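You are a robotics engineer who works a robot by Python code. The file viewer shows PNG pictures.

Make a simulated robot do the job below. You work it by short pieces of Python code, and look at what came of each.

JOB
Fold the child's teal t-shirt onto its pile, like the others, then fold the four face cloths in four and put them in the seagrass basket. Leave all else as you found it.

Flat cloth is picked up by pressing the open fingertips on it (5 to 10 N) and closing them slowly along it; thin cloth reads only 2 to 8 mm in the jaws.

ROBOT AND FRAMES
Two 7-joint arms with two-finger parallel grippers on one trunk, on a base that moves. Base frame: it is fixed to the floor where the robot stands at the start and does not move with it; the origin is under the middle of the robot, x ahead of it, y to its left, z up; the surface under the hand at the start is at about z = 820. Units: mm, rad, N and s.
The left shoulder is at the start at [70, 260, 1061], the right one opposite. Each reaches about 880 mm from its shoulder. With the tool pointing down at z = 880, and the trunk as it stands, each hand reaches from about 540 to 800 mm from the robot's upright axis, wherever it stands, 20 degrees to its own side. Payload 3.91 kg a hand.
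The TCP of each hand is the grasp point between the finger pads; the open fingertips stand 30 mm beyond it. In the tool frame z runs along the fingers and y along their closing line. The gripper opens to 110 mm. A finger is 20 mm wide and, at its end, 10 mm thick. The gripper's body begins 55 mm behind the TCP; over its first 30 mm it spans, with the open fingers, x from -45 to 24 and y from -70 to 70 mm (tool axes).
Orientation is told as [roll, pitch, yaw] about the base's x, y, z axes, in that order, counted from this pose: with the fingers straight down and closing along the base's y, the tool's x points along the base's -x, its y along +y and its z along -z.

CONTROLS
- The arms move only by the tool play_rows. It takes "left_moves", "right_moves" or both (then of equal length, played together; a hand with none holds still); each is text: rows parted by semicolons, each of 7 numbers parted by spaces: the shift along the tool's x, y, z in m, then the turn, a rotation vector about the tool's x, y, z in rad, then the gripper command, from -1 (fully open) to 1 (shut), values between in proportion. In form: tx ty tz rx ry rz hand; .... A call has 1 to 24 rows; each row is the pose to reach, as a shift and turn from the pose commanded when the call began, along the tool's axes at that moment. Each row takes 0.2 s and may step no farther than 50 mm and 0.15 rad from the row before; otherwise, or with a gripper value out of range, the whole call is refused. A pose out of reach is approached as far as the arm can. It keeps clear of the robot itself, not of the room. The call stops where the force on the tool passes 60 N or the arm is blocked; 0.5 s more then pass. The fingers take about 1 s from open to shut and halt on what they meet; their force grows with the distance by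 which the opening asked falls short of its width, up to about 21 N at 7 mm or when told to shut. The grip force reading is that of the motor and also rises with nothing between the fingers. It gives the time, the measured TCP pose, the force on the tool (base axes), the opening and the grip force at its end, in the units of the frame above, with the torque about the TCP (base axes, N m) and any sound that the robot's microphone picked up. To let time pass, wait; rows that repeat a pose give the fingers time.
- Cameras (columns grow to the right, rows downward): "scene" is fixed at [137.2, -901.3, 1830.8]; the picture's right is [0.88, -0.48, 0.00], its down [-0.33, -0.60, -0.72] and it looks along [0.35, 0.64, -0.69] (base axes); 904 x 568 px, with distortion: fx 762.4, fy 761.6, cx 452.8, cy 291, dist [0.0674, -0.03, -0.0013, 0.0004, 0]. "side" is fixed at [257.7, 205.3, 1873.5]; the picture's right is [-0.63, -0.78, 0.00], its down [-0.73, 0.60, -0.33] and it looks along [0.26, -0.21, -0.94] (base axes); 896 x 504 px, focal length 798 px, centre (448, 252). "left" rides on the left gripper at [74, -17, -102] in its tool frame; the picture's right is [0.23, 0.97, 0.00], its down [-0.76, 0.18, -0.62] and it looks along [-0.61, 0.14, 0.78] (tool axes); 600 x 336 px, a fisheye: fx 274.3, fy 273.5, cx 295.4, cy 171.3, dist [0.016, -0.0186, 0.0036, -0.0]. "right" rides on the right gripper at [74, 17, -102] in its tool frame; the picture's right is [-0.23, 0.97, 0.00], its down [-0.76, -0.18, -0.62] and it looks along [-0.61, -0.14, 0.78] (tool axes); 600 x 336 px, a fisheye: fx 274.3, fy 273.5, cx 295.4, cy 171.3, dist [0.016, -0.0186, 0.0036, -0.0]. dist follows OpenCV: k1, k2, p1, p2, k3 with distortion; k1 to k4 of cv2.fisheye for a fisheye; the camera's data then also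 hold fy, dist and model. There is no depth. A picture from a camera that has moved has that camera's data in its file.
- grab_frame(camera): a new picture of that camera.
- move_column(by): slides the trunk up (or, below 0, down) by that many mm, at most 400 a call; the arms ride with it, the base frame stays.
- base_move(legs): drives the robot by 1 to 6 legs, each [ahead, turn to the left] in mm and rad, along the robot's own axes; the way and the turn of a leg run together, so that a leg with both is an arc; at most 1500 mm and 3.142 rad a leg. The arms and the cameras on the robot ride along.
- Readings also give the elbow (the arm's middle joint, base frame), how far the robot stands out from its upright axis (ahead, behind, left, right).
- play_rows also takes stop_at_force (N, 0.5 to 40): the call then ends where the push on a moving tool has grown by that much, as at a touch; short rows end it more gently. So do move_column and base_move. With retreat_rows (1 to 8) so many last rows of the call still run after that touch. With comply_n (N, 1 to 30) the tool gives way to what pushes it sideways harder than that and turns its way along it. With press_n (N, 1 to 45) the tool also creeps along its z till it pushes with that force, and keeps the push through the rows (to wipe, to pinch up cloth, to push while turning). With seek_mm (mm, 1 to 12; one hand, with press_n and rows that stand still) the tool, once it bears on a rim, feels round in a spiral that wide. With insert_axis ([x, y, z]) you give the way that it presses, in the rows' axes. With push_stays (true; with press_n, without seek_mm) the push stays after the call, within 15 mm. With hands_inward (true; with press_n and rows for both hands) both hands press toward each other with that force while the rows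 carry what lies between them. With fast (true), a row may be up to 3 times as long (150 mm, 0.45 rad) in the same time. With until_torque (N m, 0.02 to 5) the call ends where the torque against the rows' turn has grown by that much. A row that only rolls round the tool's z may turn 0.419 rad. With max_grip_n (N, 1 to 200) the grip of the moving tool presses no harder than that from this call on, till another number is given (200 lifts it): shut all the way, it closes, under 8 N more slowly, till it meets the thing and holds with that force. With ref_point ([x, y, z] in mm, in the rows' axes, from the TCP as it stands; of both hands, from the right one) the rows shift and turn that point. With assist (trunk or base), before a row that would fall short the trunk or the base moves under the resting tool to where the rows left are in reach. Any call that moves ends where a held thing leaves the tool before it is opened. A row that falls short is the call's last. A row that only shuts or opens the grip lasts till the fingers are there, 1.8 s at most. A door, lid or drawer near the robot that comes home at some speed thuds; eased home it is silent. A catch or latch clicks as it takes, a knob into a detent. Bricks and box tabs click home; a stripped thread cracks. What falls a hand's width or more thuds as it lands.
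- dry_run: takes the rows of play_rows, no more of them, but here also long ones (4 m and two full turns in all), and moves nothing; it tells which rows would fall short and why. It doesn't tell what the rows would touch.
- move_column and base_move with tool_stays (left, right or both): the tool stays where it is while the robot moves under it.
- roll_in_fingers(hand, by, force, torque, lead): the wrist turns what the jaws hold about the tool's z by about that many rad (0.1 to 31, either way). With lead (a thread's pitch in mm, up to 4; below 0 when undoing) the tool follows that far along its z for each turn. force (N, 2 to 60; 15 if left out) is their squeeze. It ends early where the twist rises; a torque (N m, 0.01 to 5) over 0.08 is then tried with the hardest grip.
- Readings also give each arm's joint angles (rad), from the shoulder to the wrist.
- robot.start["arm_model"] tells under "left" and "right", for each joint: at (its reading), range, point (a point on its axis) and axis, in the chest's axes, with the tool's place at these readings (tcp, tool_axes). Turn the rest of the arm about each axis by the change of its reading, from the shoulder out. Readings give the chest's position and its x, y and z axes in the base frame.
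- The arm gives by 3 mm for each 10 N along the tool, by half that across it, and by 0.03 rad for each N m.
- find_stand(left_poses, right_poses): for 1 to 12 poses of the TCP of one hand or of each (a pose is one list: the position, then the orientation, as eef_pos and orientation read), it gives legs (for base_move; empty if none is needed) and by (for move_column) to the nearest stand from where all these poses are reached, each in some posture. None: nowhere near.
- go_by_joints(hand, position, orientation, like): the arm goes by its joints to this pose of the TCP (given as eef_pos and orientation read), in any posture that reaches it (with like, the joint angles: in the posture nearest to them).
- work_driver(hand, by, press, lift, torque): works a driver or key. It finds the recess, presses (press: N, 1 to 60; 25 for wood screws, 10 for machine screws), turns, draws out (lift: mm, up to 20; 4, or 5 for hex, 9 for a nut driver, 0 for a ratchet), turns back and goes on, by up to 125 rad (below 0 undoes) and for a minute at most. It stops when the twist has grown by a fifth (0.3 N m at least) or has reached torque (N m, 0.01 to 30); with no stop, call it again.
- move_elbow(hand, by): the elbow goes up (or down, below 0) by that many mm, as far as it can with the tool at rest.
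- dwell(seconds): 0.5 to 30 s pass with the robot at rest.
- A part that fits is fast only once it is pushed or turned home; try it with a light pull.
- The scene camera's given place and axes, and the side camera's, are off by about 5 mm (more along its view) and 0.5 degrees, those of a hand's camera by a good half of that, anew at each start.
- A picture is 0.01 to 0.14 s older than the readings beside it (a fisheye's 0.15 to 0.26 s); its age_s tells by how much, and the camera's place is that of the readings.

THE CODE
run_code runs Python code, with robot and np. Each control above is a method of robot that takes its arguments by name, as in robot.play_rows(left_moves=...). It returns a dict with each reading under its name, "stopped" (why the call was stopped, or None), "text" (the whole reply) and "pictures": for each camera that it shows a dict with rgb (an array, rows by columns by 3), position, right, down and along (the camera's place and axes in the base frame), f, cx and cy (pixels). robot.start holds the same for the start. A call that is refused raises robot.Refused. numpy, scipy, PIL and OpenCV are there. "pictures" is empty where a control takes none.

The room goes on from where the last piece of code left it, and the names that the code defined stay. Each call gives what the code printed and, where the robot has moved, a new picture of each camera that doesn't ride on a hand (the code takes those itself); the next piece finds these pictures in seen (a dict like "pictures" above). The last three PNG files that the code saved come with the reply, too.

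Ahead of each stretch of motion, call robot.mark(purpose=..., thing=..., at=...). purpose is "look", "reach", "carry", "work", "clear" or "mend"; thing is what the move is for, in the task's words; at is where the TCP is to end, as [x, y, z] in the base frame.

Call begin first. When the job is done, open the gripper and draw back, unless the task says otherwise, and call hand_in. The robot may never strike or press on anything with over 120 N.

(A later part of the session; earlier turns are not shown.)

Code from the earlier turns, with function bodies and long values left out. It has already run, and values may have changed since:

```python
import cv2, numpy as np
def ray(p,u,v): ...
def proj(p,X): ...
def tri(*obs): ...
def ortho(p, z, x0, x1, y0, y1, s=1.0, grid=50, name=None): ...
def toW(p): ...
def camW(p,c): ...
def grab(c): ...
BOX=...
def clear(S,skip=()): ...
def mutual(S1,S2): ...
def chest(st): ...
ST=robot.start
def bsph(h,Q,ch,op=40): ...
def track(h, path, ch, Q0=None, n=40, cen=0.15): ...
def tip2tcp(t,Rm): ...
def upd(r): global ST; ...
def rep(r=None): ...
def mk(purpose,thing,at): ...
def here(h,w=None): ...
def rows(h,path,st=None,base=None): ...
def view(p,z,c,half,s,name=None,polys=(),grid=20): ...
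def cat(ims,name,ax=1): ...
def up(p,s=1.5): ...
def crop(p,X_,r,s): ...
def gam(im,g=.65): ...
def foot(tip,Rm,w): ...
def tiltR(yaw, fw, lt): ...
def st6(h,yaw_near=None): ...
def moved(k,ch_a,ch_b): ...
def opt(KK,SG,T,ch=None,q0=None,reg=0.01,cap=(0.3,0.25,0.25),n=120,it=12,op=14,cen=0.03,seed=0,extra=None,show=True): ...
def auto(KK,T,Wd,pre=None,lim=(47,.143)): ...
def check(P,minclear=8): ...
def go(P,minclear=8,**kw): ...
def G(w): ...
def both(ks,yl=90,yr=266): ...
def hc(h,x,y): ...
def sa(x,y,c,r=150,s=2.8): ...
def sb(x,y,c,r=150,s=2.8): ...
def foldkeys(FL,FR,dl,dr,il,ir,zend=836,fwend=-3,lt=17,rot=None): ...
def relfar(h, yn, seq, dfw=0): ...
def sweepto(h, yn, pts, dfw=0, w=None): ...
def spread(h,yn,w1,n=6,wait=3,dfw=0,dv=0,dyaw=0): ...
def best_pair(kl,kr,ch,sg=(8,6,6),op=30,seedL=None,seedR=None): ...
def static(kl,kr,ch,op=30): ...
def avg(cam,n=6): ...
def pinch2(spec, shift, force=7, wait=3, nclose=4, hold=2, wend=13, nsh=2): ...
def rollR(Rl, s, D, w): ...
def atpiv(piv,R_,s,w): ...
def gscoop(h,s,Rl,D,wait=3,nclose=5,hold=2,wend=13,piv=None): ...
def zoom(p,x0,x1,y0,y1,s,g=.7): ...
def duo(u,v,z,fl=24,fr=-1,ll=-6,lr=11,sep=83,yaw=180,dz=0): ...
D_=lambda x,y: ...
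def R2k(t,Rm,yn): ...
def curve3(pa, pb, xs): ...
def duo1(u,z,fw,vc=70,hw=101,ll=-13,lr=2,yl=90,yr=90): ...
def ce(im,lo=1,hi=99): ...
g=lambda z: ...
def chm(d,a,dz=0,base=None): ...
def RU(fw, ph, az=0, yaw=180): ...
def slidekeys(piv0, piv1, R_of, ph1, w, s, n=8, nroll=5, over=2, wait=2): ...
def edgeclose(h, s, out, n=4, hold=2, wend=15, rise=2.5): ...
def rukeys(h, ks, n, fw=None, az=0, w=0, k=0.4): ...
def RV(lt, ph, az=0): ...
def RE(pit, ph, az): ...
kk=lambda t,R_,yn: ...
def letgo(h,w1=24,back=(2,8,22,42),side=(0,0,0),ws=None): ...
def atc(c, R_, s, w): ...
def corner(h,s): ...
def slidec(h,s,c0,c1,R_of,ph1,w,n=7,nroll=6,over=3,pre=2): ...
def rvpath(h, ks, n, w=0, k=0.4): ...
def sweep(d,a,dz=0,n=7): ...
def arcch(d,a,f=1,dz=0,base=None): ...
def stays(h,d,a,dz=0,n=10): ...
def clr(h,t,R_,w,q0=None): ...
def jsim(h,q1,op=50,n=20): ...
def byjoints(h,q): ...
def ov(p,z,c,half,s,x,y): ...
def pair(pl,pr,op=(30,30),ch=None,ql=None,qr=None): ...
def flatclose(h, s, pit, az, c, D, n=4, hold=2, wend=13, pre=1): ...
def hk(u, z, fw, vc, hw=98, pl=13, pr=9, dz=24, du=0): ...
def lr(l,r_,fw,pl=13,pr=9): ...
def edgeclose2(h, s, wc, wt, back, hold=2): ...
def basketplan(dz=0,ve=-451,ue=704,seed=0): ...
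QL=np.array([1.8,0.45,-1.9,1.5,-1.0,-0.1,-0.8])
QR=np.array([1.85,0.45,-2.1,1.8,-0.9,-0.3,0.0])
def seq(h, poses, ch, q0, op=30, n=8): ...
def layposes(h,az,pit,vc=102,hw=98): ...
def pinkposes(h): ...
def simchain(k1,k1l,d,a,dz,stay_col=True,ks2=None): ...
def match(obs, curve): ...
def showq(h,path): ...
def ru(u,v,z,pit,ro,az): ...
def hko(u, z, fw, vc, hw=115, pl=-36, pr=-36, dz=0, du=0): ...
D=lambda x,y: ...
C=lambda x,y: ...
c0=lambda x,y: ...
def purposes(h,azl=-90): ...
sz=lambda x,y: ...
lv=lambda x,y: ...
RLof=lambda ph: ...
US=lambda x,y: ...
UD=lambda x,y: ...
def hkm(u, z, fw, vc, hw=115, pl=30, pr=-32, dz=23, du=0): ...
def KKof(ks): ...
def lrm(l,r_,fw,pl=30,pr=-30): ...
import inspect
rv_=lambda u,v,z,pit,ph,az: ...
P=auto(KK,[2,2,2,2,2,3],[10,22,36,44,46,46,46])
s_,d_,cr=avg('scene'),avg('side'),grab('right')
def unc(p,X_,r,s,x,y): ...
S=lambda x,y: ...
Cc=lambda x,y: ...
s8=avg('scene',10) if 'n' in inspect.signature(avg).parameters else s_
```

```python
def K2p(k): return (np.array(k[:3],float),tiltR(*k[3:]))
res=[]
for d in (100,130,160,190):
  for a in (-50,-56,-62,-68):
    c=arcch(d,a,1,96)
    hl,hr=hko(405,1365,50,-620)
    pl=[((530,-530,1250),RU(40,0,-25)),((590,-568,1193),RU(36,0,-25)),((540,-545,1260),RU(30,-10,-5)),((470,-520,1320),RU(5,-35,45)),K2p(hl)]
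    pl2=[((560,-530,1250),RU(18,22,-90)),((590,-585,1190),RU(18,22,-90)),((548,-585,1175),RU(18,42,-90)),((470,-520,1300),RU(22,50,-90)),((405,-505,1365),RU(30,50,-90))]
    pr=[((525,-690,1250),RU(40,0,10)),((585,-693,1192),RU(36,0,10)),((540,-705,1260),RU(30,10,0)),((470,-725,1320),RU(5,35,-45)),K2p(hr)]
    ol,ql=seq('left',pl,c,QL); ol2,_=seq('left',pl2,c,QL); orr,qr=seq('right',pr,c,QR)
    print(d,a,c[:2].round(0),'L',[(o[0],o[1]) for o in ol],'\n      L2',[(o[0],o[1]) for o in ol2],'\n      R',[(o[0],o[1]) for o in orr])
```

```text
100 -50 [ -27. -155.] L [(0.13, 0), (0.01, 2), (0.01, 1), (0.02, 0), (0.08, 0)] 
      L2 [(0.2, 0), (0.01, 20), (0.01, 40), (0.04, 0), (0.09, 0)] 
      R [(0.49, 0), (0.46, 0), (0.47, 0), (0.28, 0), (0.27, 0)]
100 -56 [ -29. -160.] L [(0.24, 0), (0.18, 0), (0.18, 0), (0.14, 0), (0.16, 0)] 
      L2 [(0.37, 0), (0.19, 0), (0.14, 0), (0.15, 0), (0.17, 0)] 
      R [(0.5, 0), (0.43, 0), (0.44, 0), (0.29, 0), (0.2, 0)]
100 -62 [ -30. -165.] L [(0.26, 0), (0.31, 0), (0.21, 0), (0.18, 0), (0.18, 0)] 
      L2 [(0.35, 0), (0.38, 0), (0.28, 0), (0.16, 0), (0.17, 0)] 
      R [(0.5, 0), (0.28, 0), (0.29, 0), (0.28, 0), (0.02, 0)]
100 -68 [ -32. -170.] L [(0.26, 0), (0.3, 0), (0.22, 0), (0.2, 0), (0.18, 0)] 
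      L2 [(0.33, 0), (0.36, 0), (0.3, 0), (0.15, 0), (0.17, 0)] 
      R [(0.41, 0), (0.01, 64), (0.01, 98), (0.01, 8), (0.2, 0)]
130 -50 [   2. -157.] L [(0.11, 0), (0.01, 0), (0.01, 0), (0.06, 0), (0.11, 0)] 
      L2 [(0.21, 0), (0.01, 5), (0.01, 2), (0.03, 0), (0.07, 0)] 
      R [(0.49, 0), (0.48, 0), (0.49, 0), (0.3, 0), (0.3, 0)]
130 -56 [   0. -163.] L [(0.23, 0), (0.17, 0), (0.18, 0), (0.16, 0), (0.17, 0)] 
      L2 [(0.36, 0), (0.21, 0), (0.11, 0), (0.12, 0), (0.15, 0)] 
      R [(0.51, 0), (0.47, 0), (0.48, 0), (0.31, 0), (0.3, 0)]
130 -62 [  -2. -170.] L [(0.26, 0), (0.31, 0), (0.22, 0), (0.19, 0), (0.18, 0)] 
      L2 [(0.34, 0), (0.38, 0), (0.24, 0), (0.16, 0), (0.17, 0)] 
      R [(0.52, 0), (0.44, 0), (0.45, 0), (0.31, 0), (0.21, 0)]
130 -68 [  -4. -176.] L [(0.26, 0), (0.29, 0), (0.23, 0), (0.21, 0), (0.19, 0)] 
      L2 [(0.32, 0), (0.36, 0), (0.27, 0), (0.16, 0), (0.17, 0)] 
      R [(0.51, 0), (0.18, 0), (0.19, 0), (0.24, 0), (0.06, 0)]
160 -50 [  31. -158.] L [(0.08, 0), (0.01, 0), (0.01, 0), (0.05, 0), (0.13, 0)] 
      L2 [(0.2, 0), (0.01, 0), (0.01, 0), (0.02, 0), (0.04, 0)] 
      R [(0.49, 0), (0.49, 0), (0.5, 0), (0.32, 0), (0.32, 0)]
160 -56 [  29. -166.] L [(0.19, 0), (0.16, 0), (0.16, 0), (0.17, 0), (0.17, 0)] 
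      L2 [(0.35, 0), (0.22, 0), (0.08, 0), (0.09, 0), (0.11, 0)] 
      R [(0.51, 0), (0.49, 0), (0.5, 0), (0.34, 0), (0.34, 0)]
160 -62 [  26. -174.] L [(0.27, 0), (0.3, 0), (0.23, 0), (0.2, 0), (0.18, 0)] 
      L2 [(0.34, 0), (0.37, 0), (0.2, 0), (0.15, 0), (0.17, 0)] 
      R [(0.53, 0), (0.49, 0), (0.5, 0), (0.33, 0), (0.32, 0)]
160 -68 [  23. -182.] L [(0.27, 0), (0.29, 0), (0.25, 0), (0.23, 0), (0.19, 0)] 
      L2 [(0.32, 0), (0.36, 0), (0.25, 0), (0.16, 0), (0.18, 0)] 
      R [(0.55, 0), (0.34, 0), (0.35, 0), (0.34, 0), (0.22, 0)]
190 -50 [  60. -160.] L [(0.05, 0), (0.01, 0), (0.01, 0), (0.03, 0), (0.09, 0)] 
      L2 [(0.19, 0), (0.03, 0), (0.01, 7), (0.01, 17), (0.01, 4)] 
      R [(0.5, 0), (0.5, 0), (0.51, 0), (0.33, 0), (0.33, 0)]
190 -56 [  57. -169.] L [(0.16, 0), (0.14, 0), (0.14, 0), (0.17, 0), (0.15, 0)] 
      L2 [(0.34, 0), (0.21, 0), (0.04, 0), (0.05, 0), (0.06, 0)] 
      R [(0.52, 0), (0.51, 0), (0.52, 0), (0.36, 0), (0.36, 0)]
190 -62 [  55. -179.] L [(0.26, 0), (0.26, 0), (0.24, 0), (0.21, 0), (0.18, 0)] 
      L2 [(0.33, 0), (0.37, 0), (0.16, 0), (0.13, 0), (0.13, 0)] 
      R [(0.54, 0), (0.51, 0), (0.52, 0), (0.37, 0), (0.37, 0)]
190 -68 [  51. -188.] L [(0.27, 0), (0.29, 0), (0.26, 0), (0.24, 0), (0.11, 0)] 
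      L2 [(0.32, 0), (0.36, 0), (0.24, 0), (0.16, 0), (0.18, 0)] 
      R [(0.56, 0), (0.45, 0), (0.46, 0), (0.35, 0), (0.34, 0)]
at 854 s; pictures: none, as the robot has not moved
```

```python
D_,A_=135,-62
q=np.array(ST['right_joint angles']); ql=np.array(ST['left_joint angles']); t,Rm,w=here('right'); c0=chest(ST)
seqc=[arcch(0,0,f,96) for f in (.33,.66,1)]+[arcch(D_,A_,f,0,base=arcch(0,0,1,96)) for f in np.linspace(0,1,11)[1:]]
for c in seqc:
    Qs,M,Cl,E=track('right',[(tip2tcp(t,Rm),Rm)],c,Q0=q,cen=.03); q=Qs[0,-1]
    Sr=bsph('right',q[None],c,47)[0]; Sl=bsph('left',ql[None],c,40)[0]
    print(c.round(1),M.min().round(2),E.max().round(1),clear(Sr),clear(Sl),mutual(Sl,Sr),q.round(2))
print(moved(st6('left',200),c0,seqc[-1]).round(0))
```

```text
[-124.1 -150.6 1297.6    0.4] 0.34 0.0 (44, 'shelf/cam') (242, 'shelf/body') (558, 'body/w6') [ 0.25  1.25 -0.28  2.17 -1.13 -0.86 -0.8 ]
[-124.1 -150.6 1329.3    0.4] 0.39 0.0 (44, 'shelf/cam') (256, 'shelf/body') (567, 'body/w6') [ 0.13  1.21 -0.25  2.12 -0.93 -0.89 -0.97]
[-124.1 -150.6 1361.9    0.4] 0.45 0.0 (44, 'shelf/cam') (274, 'shelf/body') (578, 'body/w6') [ 0.03  1.16 -0.25  2.07 -0.74 -0.91 -1.17]
[-111.4 -146.2 1361.9    0.3] 0.48 0.0 (44, 'shelf/cam') (219, 'shelf/finger') (532, 'body/w6') [ 0.24  1.01 -0.34  2.03 -0.88 -0.95 -1.22]
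[ -98.2 -143.2 1361.9    0.2] 0.5 0.0 (44, 'shelf/cam') (168, 'shelf/finger') (484, 'body/w6') [ 0.38  0.88 -0.42  1.99 -0.96 -0.98 -1.27]
[ -84.8 -141.7 1361.9    0.1] 0.46 0.0 (44, 'shelf/cam') (142, 'shelf/finger') (436, 'body/w6') [ 0.48  0.75 -0.49  1.94 -1.01 -1.   -1.33]
[ -71.3 -141.6 1361.9   -0. ] 0.45 0.0 (44, 'shelf/cam') (133, 'shelf/finger') (387, 'body/w6') [ 0.56  0.63 -0.56  1.89 -1.02 -1.02 -1.4 ]
[ -57.9 -142.9 1361.9   -0.2] 0.46 0.0 (44, 'shelf/cam') (128, 'shelf/body') (339, 'body/w6') [ 0.62  0.52 -0.63  1.83 -1.   -1.04 -1.47]
[ -44.7 -145.7 1361.9   -0.3] 0.49 0.0 (44, 'shelf/cam') (125, 'shelf/body') (292, 'body/w6') [ 0.67  0.41 -0.7   1.78 -0.97 -1.04 -1.54]
[ -31.9 -149.9 1361.9   -0.4] 0.53 0.0 (44, 'shelf/cam') (125, 'shelf/body') (247, 'body/w6') [ 0.71  0.31 -0.78  1.71 -0.94 -1.04 -1.61]
[ -19.6 -155.5 1361.9   -0.5] 0.57 0.0 (44, 'shelf/cam') (125, 'shelf/body') (205, 'body/w6') [ 0.74  0.2  -0.85  1.65 -0.89 -1.03 -1.68]
[  -8.  -162.4 1361.9   -0.6] 0.5 0.0 (44, 'shelf/cam') (125, 'shelf/body') (167, 'finger/cam') [ 0.76  0.1  -0.92  1.58 -0.85 -1.01 -1.74]
[   2.8 -170.5 1361.9   -0.7] 0.4 0.0 (44, 'shelf/cam') (125, 'shelf/body') (139, 'finger/cam') [ 0.78  0.   -0.99  1.52 -0.82 -0.98 -1.8 ]
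[ 613. -440. 1266.  138.   32.  -32.]
at 854 s; pictures: none, as the robot has not moved
```

```python
HOME=chest(ST).copy()
mk('reach','orange face cloth',[590,-690,1192])
r=upd(robot.move_column(by=96,tool_stays='right')); rep(r)
r=upd(robot.base_move(legs=[[D_,float(np.radians(A_))]],tool_stays='right')); rep(r)
s_,d_,cl,cr=avg('scene'),grab('side'),avg('left'),grab('right')
cat([up(cl),up(cr)],'b.png')
```

```text
t 856.3 stopped None chest [-123.9 -150.8 1362.4] 22.1
  left tip [ 400.   261.5 1265.3] z [ 0.63  0.19 -0.75] y [ 0.33 -0.94  0.04] op 40.0 gf 0.1 F [-0.  -0.1 -0.2] q [ 2.17  0.49 -2.    1.92 -1.09 -0.25 -0.2 ] (273, 'shelf/body')
  right tip [ 529.9 -425.2  991.8] z [ 0.7   0.07 -0.71] y [ 0.   -1.   -0.09] op 47.1 gf 0.1 F [ 0.1 -0.1  0.3] q [ 0.03  1.16 -0.26  2.06 -0.74 -0.91 -1.16] (43, 'shelf/cam')
t 865.5 stopped None chest [   0.3 -168.8 1363.5] -39.0
  left tip [ 614.4 -428.6 1265.8] z [ 0.47 -0.46 -0.75] y [-0.67 -0.74  0.04] op 40.0 gf 0.0 F [ 0.2 -0.  -0.3] q [ 2.16  0.49 -1.98  1.92 -1.1  -0.25 -0.21] (124, 'shelf/body')
  right tip [ 531.1 -415.9  993. ] z [ 0.69  0.08 -0.72] y [ 0.02 -1.   -0.09] op 47.1 gf 0.1 F [ 0.6 -0.5 -0.1] q [ 0.79  0.   -0.99  1.51 -0.83 -0.98 -1.79] (41, 'shelf/cam')
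at 866 s; pictures: scene, side, b.png
```

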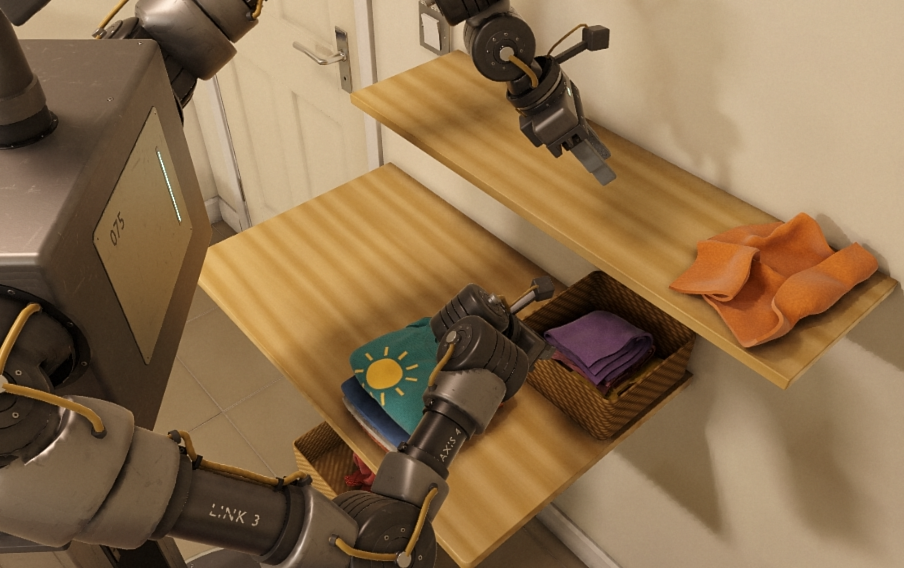

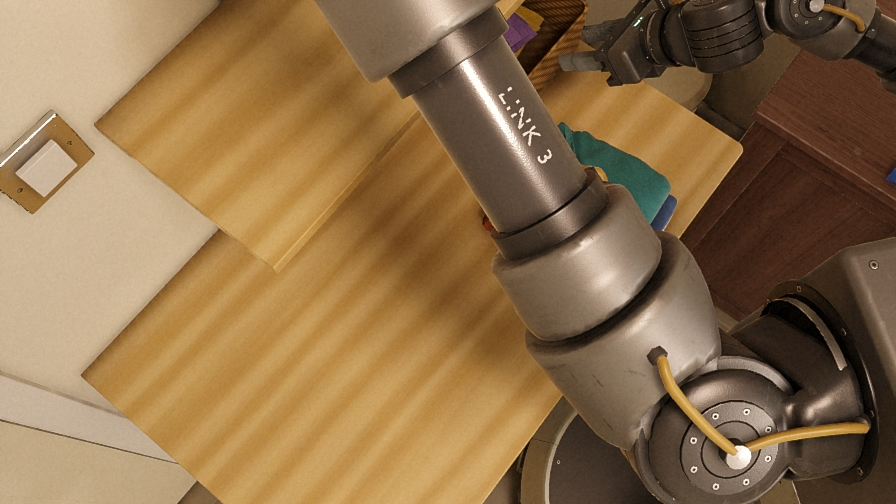

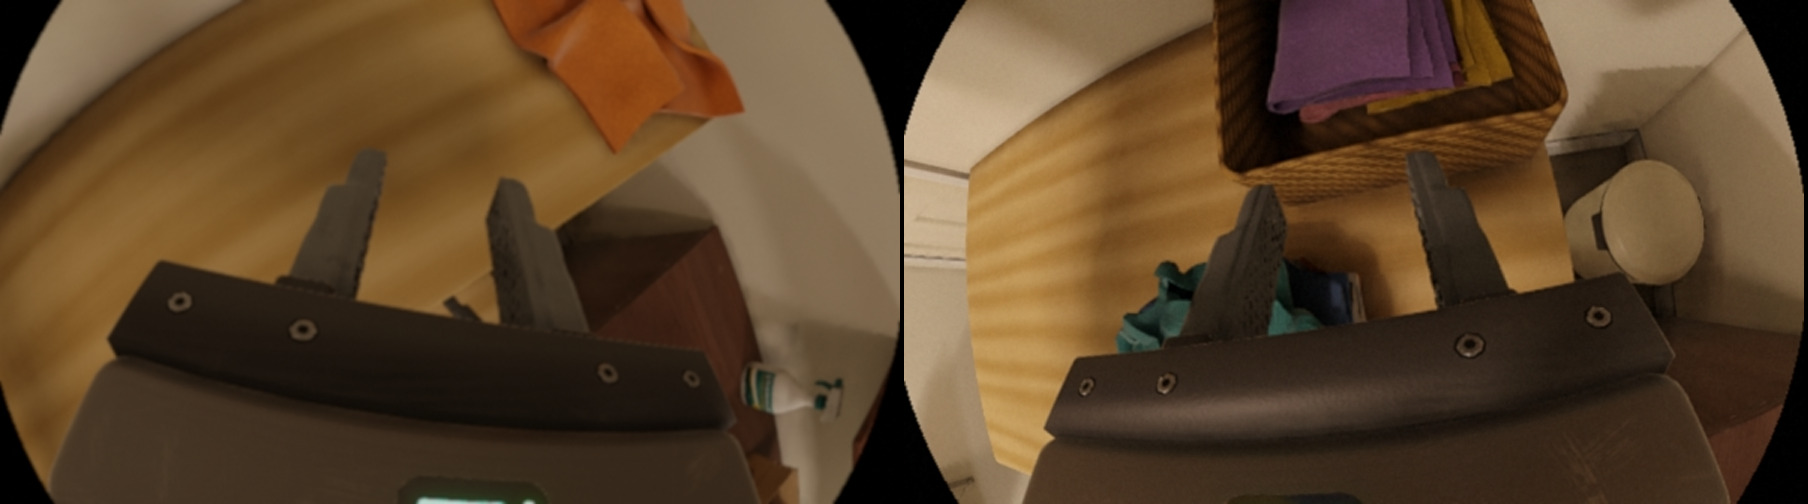

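```python
def onz(p,x,y,z):
    o,d=ray(p,x,y); return (o+d*(z-o[2])/d[2]).round(0)
print('bottle base',onz(cl,748/1.5,387/1.5,750),'cab corner',onz(cl,717/1.5,228/1.5,750))
o,d=ray(cl,835/1.5,400/1.5); b=onz(cl,748/1.5,387/1.5,750); k=np.linalg.norm(b[:2]-o[:2])/np.linalg.norm(d[:2]); print('top',(o+d*k).round(0))
o,d=ray(cl,856/1.5,445/1.5); print('brown',[(o+d*(v-o[1])/d[1]).round(0) for v in (-800,-900,-1000,-1100)])
s8=avg('scene',10); Z=lambda x,y:(s8,660+(x+.5)/6-.5,195+(y+.5)/6-.5)
cat([zoom(cl,320,510,0,110,7,.7)],'a.png'); cat([zoom(cl,440,600,130,336,4,.7)],'b.png')
print('FL',tri(Z(55,550),(cl,614/1.5,151/1.5)))
print('FR',tri(Z(575,868),(cl,743/1.5,109/1.5)))
```

```text
bottle base [ -143. -1007.   750.] cab corner [  278. -1081.   750.]
top [ -129. -1024.  1019.]
brown [array([  45., -800., 1197.]), array([ -92., -900., 1144.]), array([ -229., -1000.,  1091.]), array([ -366., -1100.,  1038.])]
FL (array([ 583.8, -571.1, 1179.9]), [2.2, 2.2])
FR (array([ 559.4, -698.5, 1207.7]), [2.9, 2.9])
at 866 s; pictures: a.png, b.png
```

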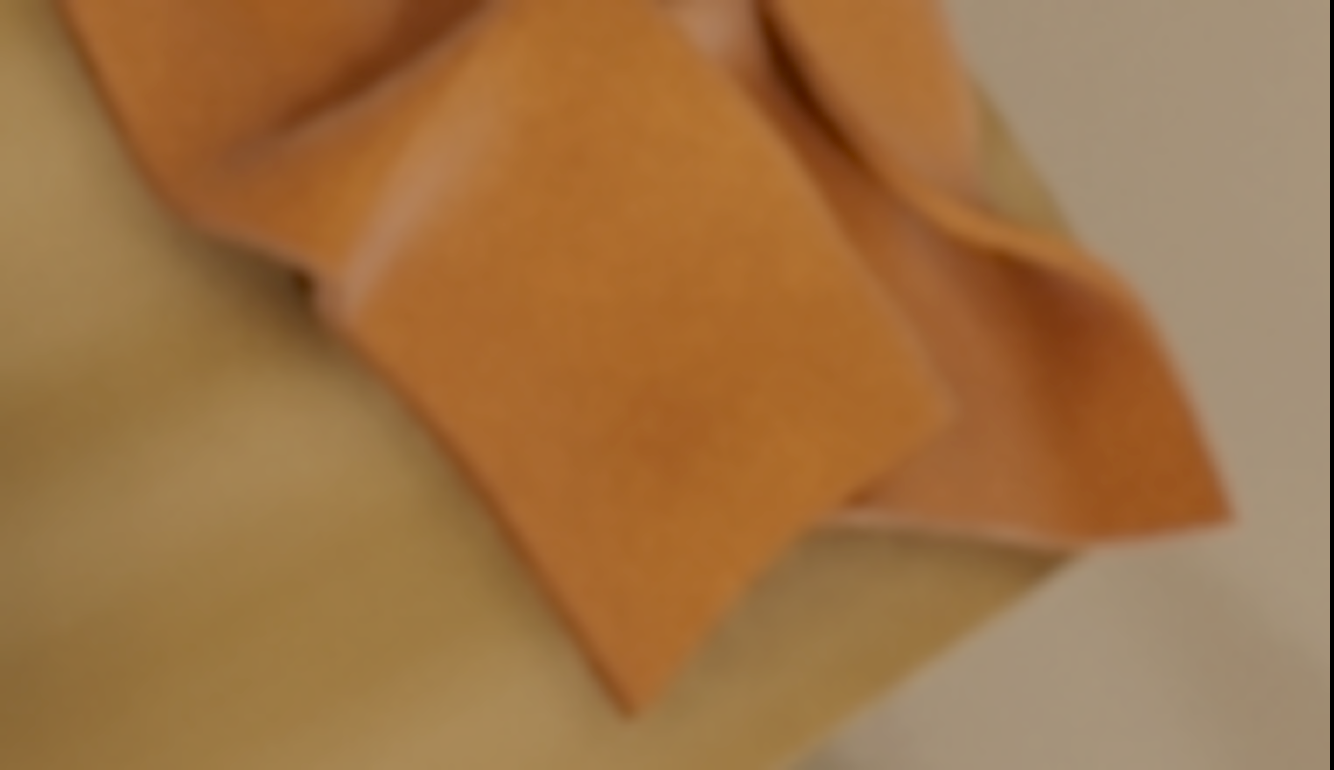

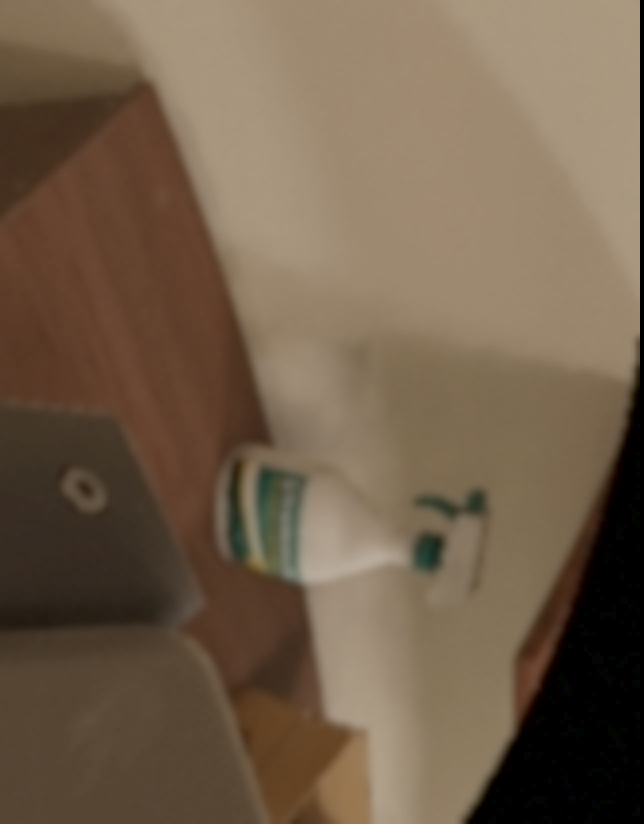

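```python
print('elbow',toW(ST['right_elbow']).round(0))
for px in [(593,252.5),(568.75,295),(568,312.5)]:
    o,d=ray(cl,*px); print(px,[(o+d*(v-o[1])/d[1]).round(0).tolist() for v in (-700,-800,-900,-1080)])
print(proj(d_,[[45,-800,1197],[182,-700,1250]]),proj(s_,[[45,-800,1197],[182,-700,1250]]),s_['position'])
st=robot.start['pictures']
cat([up(camW(st['left'],'left')),up(camW(st['right'],'right'))],'a.png')
```

```text
elbow [ 125. -572. 1109.]
(593, 252.5) [[292.0, -700.0, 1293.0], [190.0, -800.0, 1254.0], [89.0, -900.0, 1215.0], [-93.0, -1080.0, 1145.0]]
(568.75, 295) [[184.0, -700.0, 1246.0], [49.0, -800.0, 1191.0], [-87.0, -900.0, 1137.0], [-332.0, -1080.0, 1039.0]]
(568, 312.5) [[135.0, -700.0, 1246.0], [-17.0, -800.0, 1191.0], [-169.0, -900.0, 1137.0], [-443.0, -1080.0, 1039.0]]
[[1191.21  -60.03]
 [1066.1  -103.44]] [[469.9  785.41]
 [512.62 528.16]] [ -63.45 -905.95 1826.99]
at 866 s; pictures: a.png
```

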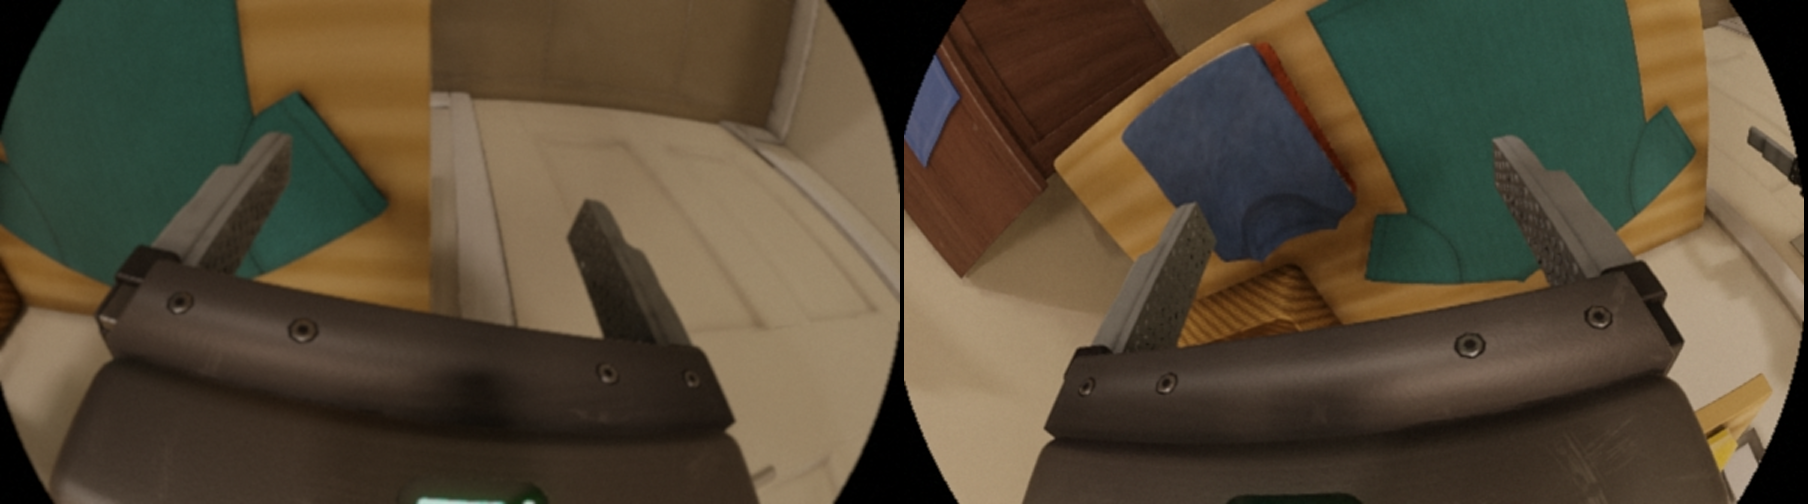

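```python
BOX['rshelf']=((-800,-1080,1130),(50,-800,1500)); BOX['rwall']=((-2000,-1200,0),(900,-1060,3000)); BOX['cab']=((-800,-1080,0),(290,-660,800))
k0=st6('right',180); print(k0)
KK={'right':[k0,[503,-500,1070,178,43,4],[492,-600,1170,180,42,2],[510,-680,1245,183,41,2]]}
P=auto(KK,[4,4,4],[47,44,42,40]); check(P)
ch=chest(ST); Qs,M,Cl,E=track('right',[(tip2tcp(t,Rm),Rm) for t,Rm,w in P['right']],ch,Q0=ST['right_joint angles'],cen=.03)
print(Qs[0].round(2)); print(M.round(2)); S=bsph('right',Qs[0],ch,40); print(S[-1][:12].round(0))
print(robot.dry_run(right_moves=rows('right',P['right']))['text'])
```

```text
[ 531.09 -415.92  992.99  179.11   44.      6.38]
  right 12 rows (np.float64(37.1), np.float64(0.016)) margin 0.03 clear 10 (23, 'rshelf/elbow') err 0.0 jump 0.15 endq [ 1.51  0.33 -0.99  1.29 -1.37 -0.33 -1.51]
  mutual (123, 'body/cam')
[[ 0.8   0.02 -0.91  1.55 -0.96 -1.   -1.71]
 [ 0.81  0.03 -0.84  1.59 -1.11 -1.   -1.63]
 [ 0.85  0.05 -0.78  1.61 -1.26 -0.99 -1.53]
 [ 0.91  0.07 -0.75  1.63 -1.37 -0.95 -1.44]
 [ 0.98  0.12 -0.75  1.63 -1.44 -0.88 -1.35]
 [ 1.1   0.19 -0.83  1.64 -1.44 -0.76 -1.28]
 [ 1.19  0.24 -0.87  1.63 -1.44 -0.67 -1.27]
 [ 1.26  0.28 -0.89  1.6  -1.43 -0.59 -1.28]
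 [ 1.33  0.31 -0.91  1.55 -1.42 -0.52 -1.32]
 [ 1.39  0.33 -0.93  1.48 -1.4  -0.45 -1.37]
 [ 1.45  0.34 -0.96  1.39 -1.39 -0.39 -1.44]
 [ 1.51  0.33 -0.99  1.29 -1.37 -0.33 -1.51]]
[[0.42 0.35 0.21 0.1  0.03 0.03 0.03 0.03 0.05 0.06 0.08 0.1 ]]
[[ -50. -511. 1357.   55.    0.]
 [  -9. -564. 1358.   54.    0.]
 [  32. -617. 1358.   54.    0.]
 [  72. -670. 1358.   53.    0.]
 [ 113. -723. 1359.   52.    0.]
 [ 122. -716. 1340.   62.    1.]
 [ 103. -730. 1377.   62.    1.]
 [ 113. -723. 1359.   52.    2.]
 [ 165. -720. 1386.   50.    2.]
 [ 216. -718. 1413.   48.    2.]
 [ 268. -715. 1440.   47.    2.]
 [ 320. -713. 1467.   45.    2.]]
every row is in reach
at 866 s; pictures: scene, side
```

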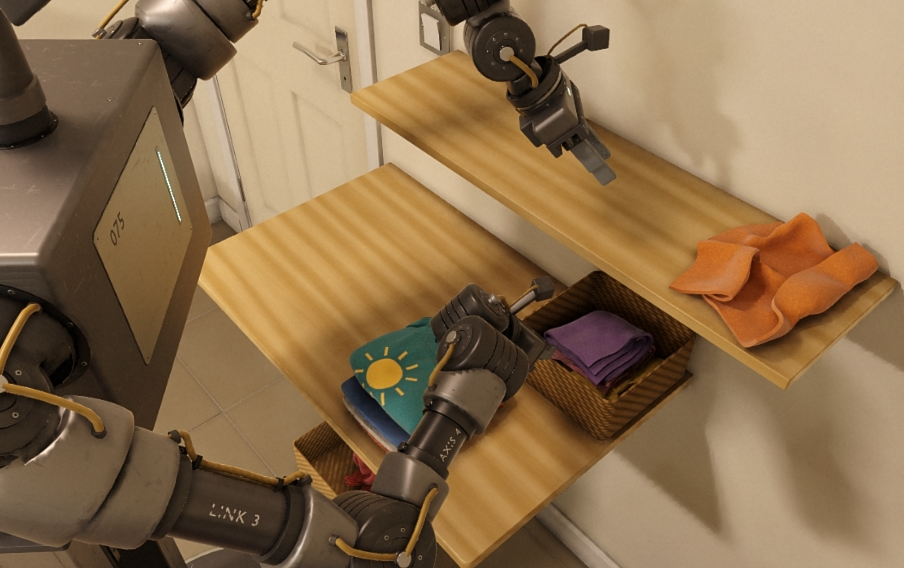

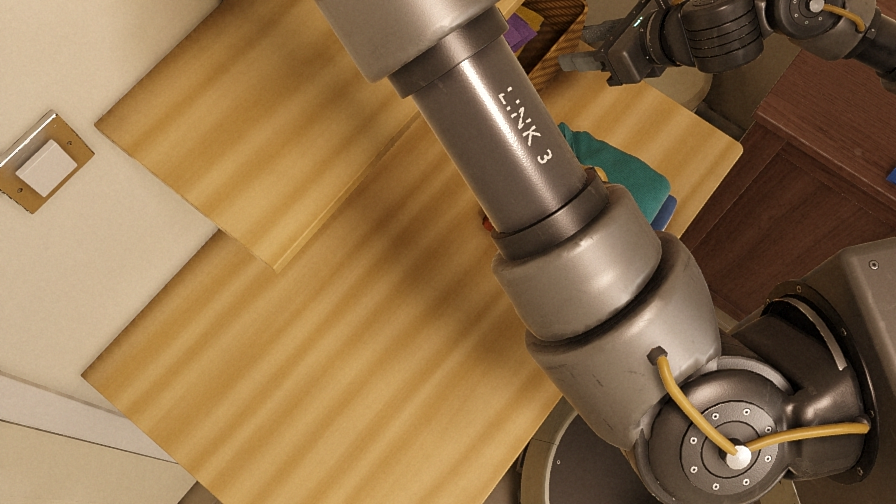

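```python
qr1=Qs[0,-1]
for pit,ro,az in [(40,0,0),(45,0,12),(45,0,20),(45,12,10),(55,8,15)]:
    print('R',pit,ro,az)
    for ph,c in [(22,(606,-590,1186)),(42,(562,-590,1184))]:
        R_=RU(18,ph,-90); tl=atc(c,R_,-1,46)
        pair((tl,R_),((583,-696,1193),RU(pit,ro,az)),op=(46,8),qr=qr1)
cat([view(cl,1185,(620,-620),90,5),view(s8,1185,(620,-620),90,5)],'a.png')
```

```text
R 40 0 0
   left m 0.32 e 0.0 (46, 'shelf/finger') [ 1.97 -0.08 -2.18  1.11 -0.97  0.17 -1.24]
   right m 0.31 e 0.0 (61, 'shelf/finger') [ 1.52  0.14 -1.1   0.83 -1.15 -0.3  -1.77]
   mutual (15, 'cam/body')
   left m 0.17 e 0.0 (60, 'shelf/finger') [ 1.99 -0.24 -2.22  1.33 -1.12 -0.2  -1.  ]
   right m 0.31 e 0.0 (61, 'shelf/finger') [ 1.52  0.14 -1.1   0.83 -1.15 -0.3  -1.77]
   mutual (8, 'cam/w6')
R 45 0 12
   left m 0.32 e 0.0 (46, 'shelf/finger') [ 1.97 -0.08 -2.18  1.11 -0.97  0.17 -1.24]
   right m 0.38 e 0.0 (58, 'shelf/finger') [ 1.5   0.19 -1.12  0.8  -1.09 -0.08 -1.99]
   mutual (33, 'cam/body')
   left m 0.17 e 0.0 (60, 'shelf/finger') [ 1.99 -0.24 -2.22  1.33 -1.12 -0.2  -1.  ]
   right m 0.38 e 0.0 (58, 'shelf/finger') [ 1.5   0.19 -1.12  0.8  -1.09 -0.08 -1.99]
   mutual (19, 'cam/body')
R 45 0 20
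   left m 0.32 e 0.0 (46, 'shelf/finger') [ 1.97 -0.08 -2.18  1.11 -0.97  0.17 -1.24]
   right m 0.35 e 0.0 (58, 'shelf/finger') [ 1.57  0.13 -1.22  0.58 -1.11  0.15 -2.18]
   mutual (40, 'cam/body')
   left m 0.17 e 0.0 (60, 'shelf/finger') [ 1.99 -0.24 -2.22  1.33 -1.12 -0.2  -1.  ]
   right m 0.35 e 0.0 (58, 'shelf/finger') [ 1.57  0.13 -1.22  0.58 -1.11  0.15 -2.18]
   mutual (24, 'cam/body')
R 45 12 10
   left m 0.32 e 0.0 (46, 'shelf/finger') [ 1.97 -0.08 -2.18  1.11 -0.97  0.17 -1.24]
   right m 0.33 e 0.0 (55, 'shelf/finger') [ 1.56  0.11 -1.15  0.51 -1.14  0.15 -1.98]
   mutual (32, 'cam/body')
   left m 0.17 e 0.0 (60, 'shelf/finger') [ 1.99 -0.24 -2.22  1.33 -1.12 -0.2  -1.  ]
   right m 0.33 e 0.0 (55, 'shelf/finger') [ 1.56  0.11 -1.15  0.51 -1.14  0.15 -1.98]
   mutual (23, 'cam/body')
R 55 8 15
   left m 0.32 e 0.0 (46, 'shelf/finger') [ 1.97 -0.08 -2.18  1.11 -0.97  0.17 -1.24]
   right m 0.48 e 0.0 (50, 'shelf/finger') [ 1.43  0.26 -1.07  0.83 -0.98  0.1  -1.99]
   mutual (52, 'cam/body')
   left m 0.17 e 0.0 (60, 'shelf/finger') [ 1.99 -0.24 -2.22  1.33 -1.12 -0.2  -1.  ]
   right m 0.48 e 0.0 (50, 'shelf/finger') [ 1.43  0.26 -1.07  0.83 -0.98  0.1  -1.99]
   mutual (26, 'cam/body')
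at 866 s; pictures: a.png
```

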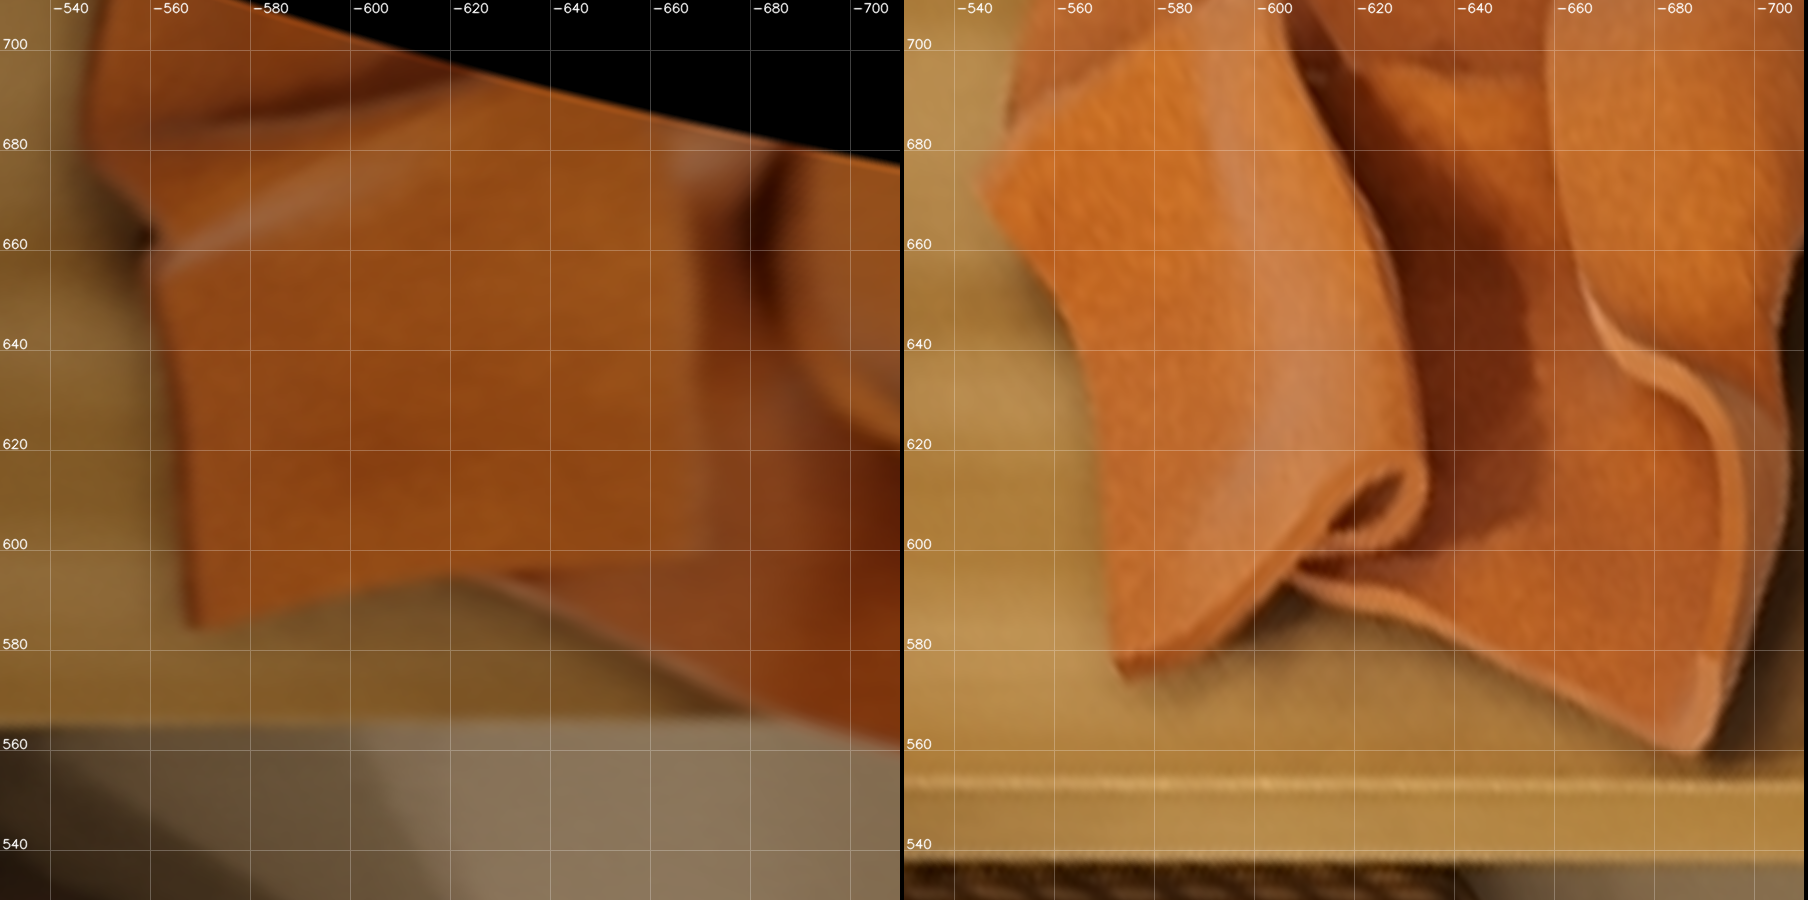

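```python
RG=RU(50,4,12); tg=np.array([585,-697,1194.])
RL=RU(18,22,-90); cL=np.array([610,-579,1186.])
kr=list(R2k(tg-RG[:,2]*62+np.array([0,0,4]),RG,190)); kl=list(R2k(atc(cL+np.array([-4,6,34]),RL,-1,46),RL,90)); print(np.round(kr),np.round(kl))
l0=st6('left',130); r0=st6('right',180)
mid=lambda a,b,f:list(np.array(a)+(np.array(b)-np.array(a))*f)
KK={'left':[l0,mid(l0,kl,.3),mid(l0,kl,.65),kl],'right':[r0,[503,-505,1070,182,50,6],[497,-620,1165,187,52,10],kr]}
SG={'left':[[0]*6,[4,4,4,3,3,3],[4,4,4,3,3,3],[0]*6],'right':[[0]*6,[6,12,10,5,5,5],[6,12,10,5,5,5],[0]*6]}
K,Qe=opt(KK,SG,[4,4,4],op=44,it=10)
P=auto({h:K[h] for h in K},[4,4,4],{'left':[40,42,44,46],'right':[47,44,40,38]}); check(P)
```

```text
[ 539. -710. 1238.  190.   49.   18.] [ 584. -583. 1214.   86.   22.  -19.]
score -0.003 [[0.73 0.91 0.33 0.26 0.77]]
left [[614, -429, 1266, 139, 32, -31], [606, -475, 1249, 122, 29, -28], [594, -529, 1232, 105, 26, -24], [584, -583, 1214, 86, 22, -19]] endq [ 2.04 -0.04 -2.16  1.19 -1.    0.19 -1.23]
right [[531, -416, 993, 179, 44, 6], [500, -503, 1069, 180, 49, 4], [510, -613, 1156, 186, 49, 8], [539, -710, 1238, 190, 49, 18]] endq [ 1.39  0.29 -0.71  0.99 -1.3  -0.26 -2.  ]
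  left 12 rows (np.float64(14.9), np.float64(0.089)) margin 0.37 clear 11 (78, 'shelf/finger') err 0.0 jump 0.1 endq [ 2.04 -0.04 -2.16  1.19 -1.    0.19 -1.23]
  right 12 rows (np.float64(36.8), np.float64(0.039)) margin 0.17 clear 9 (25, 'rshelf/elbow') err 0.0 jump 0.2 endq [ 1.39  0.29 -0.73  1.   -1.29 -0.25 -2.  ]
  mutual (77, 'cam/body')
at 866 s; pictures: none, as the robot has not moved
```

```python
mk('reach','orange face cloth',tg)
r=go(P); print(toW(ST['right_elbow']).round(0))
s_,cl,cr=avg('scene'),avg('left'),avg('right')
cat([up(cl),up(cr)],'b.png')
cat([view(cl,1185,(610,-630),95,4.5,polys=foot(atc(cL,RL,-1,46),RL,46)),view(cr,1185,(610,-630),95,4.5,polys=foot(tg,RG,38))],'a.png')
```

```text
left 12 rows (np.float64(14.9), np.float64(0.089)) margin 0.37 clear 11 (78, 'shelf/finger') err 0.0 jump 0.1 endq [ 2.04 -0.04 -2.16  1.19 -1.    0.19 -1.23]
  right 12 rows (np.float64(36.8), np.float64(0.039)) margin 0.17 clear 9 (25, 'rshelf/elbow') err 0.0 jump 0.2 endq [ 1.39  0.29 -0.73  1.   -1.29 -0.25 -2.  ]
  mutual (77, 'cam/body')
t 868.6 stopped None chest [   0.1 -168.3 1363.5] -39.0
  left tip [ 583.4 -582.4 1214.6] z [ 0.36 -0.3  -0.88] y [-0.93 -0.   -0.37] op 46.0 gf 0.1 F [-0.1 -0.3 -0.3] q [ 2.04 -0.04 -2.14  1.18 -1.02  0.19 -1.24] (78, 'shelf/finger')
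  right tip [ 539.1 -708.5 1238. ] z [ 0.74  0.2  -0.64] y [ 0.21 -0.98 -0.07] op 38.0 gf 0.0 F [ 0.6 -0.4 -0.3] q [ 1.4   0.3  -0.78  1.01 -1.27 -0.21 -1.97] (29, 'rshelf/elbow')
[ 116. -717. 1325.]
at 869 s; pictures: scene, side, b.png, a.png
```

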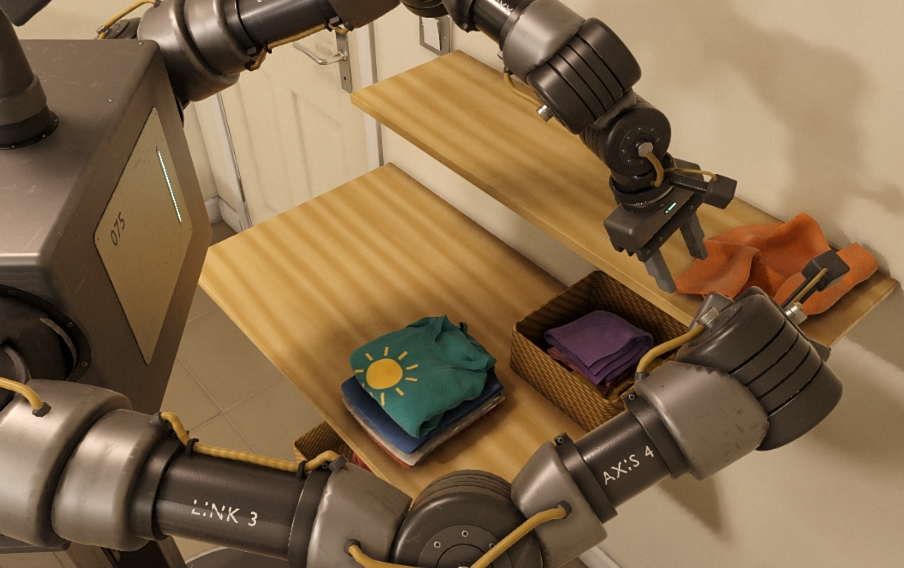

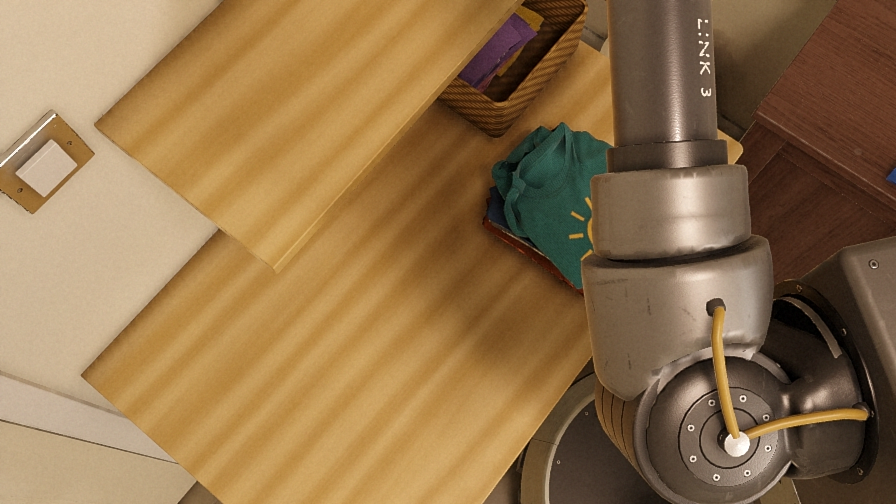

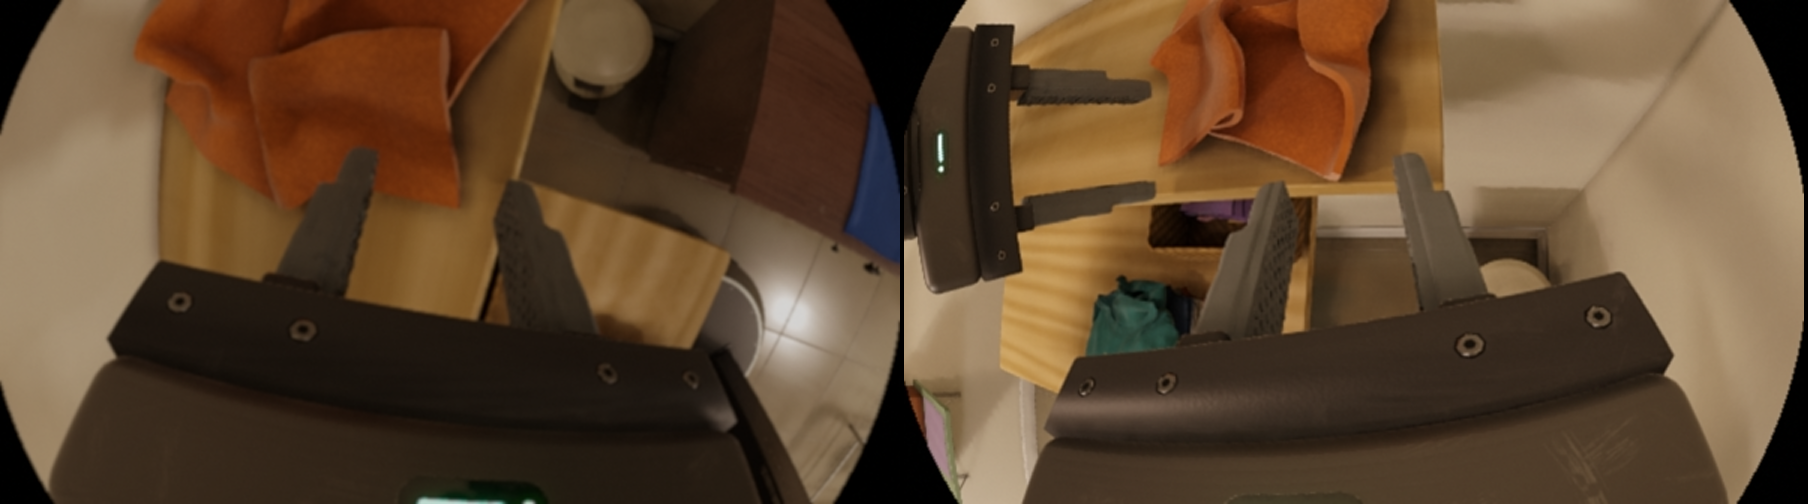

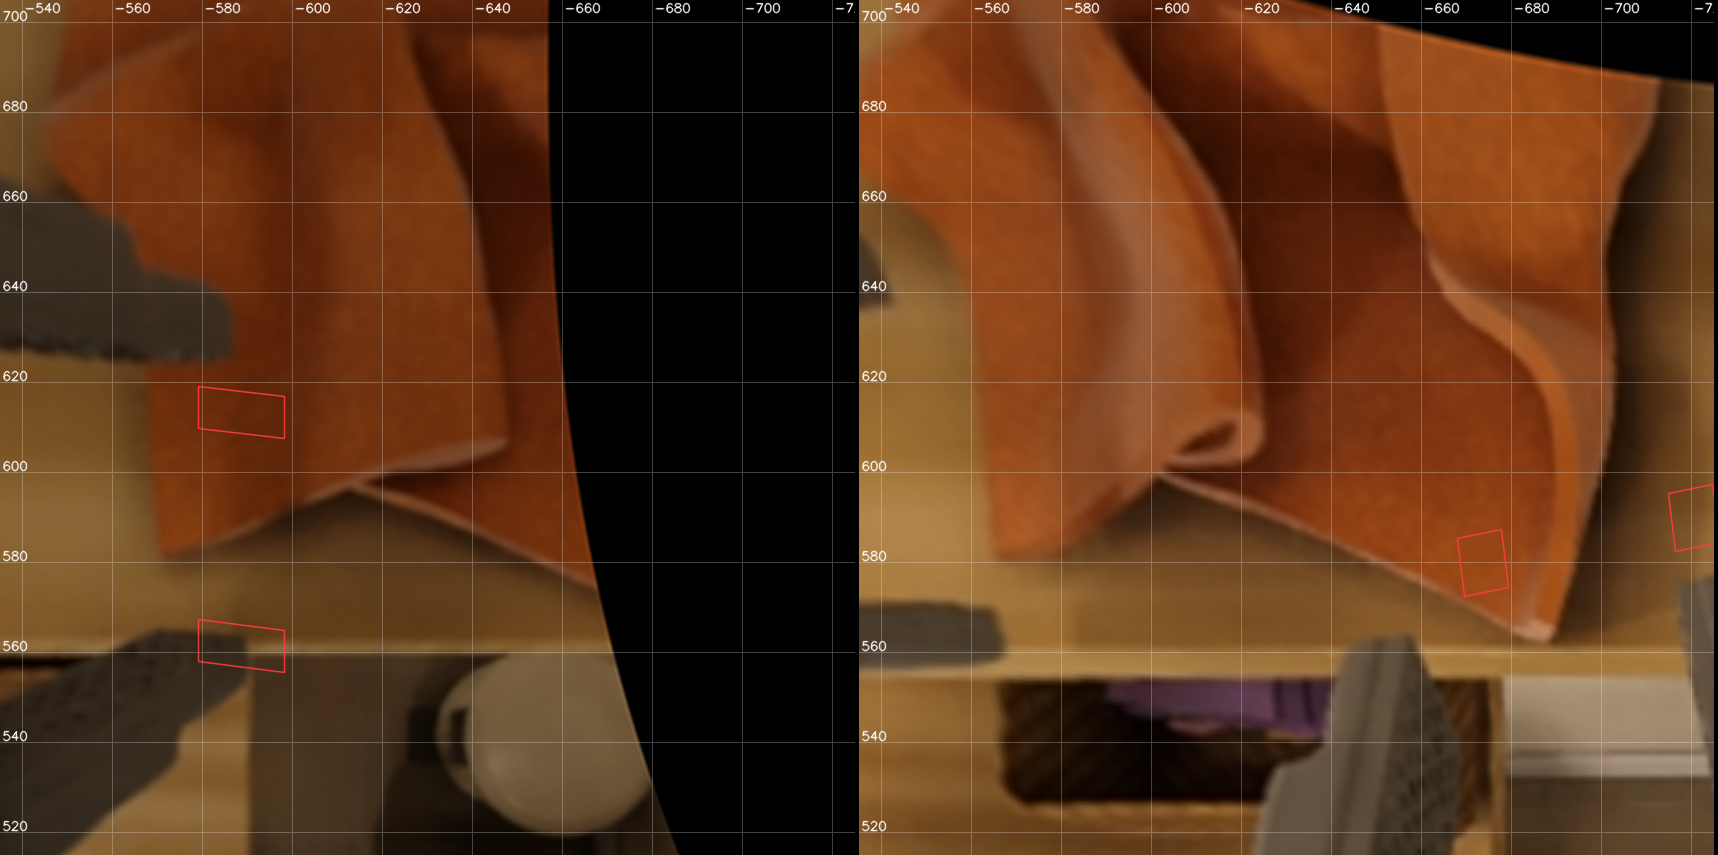

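```python
cat([zoom(cr,240,340,30,135,9,.7)],'a.png')
o=ov(cr,1185,(610,-630),95,4.5,1523-859,626); print('FR',tri(Z(575,868),o))
print('FL',tri(ov(cl,1185,(610,-630),95,4.5,160,555),ov(cr,1185,(610,-630),95,4.5,996-859,559)))
print('pleat top',tri(ov(cl,1185,(610,-630),95,4.5,507,440),ov(cr,1185,(610,-630),95,4.5,1262-859,425)))
```

```text
FR (array([ 556.2, -694.2, 1208.3]), [3.6, 3.6])
FL (array([ 579. , -571.7, 1191.3]), [1.3, 1.3])
pleat top (array([ 595.6, -641.5, 1211.7]), [1.6, 1.6])
at 869 s; pictures: a.png
```

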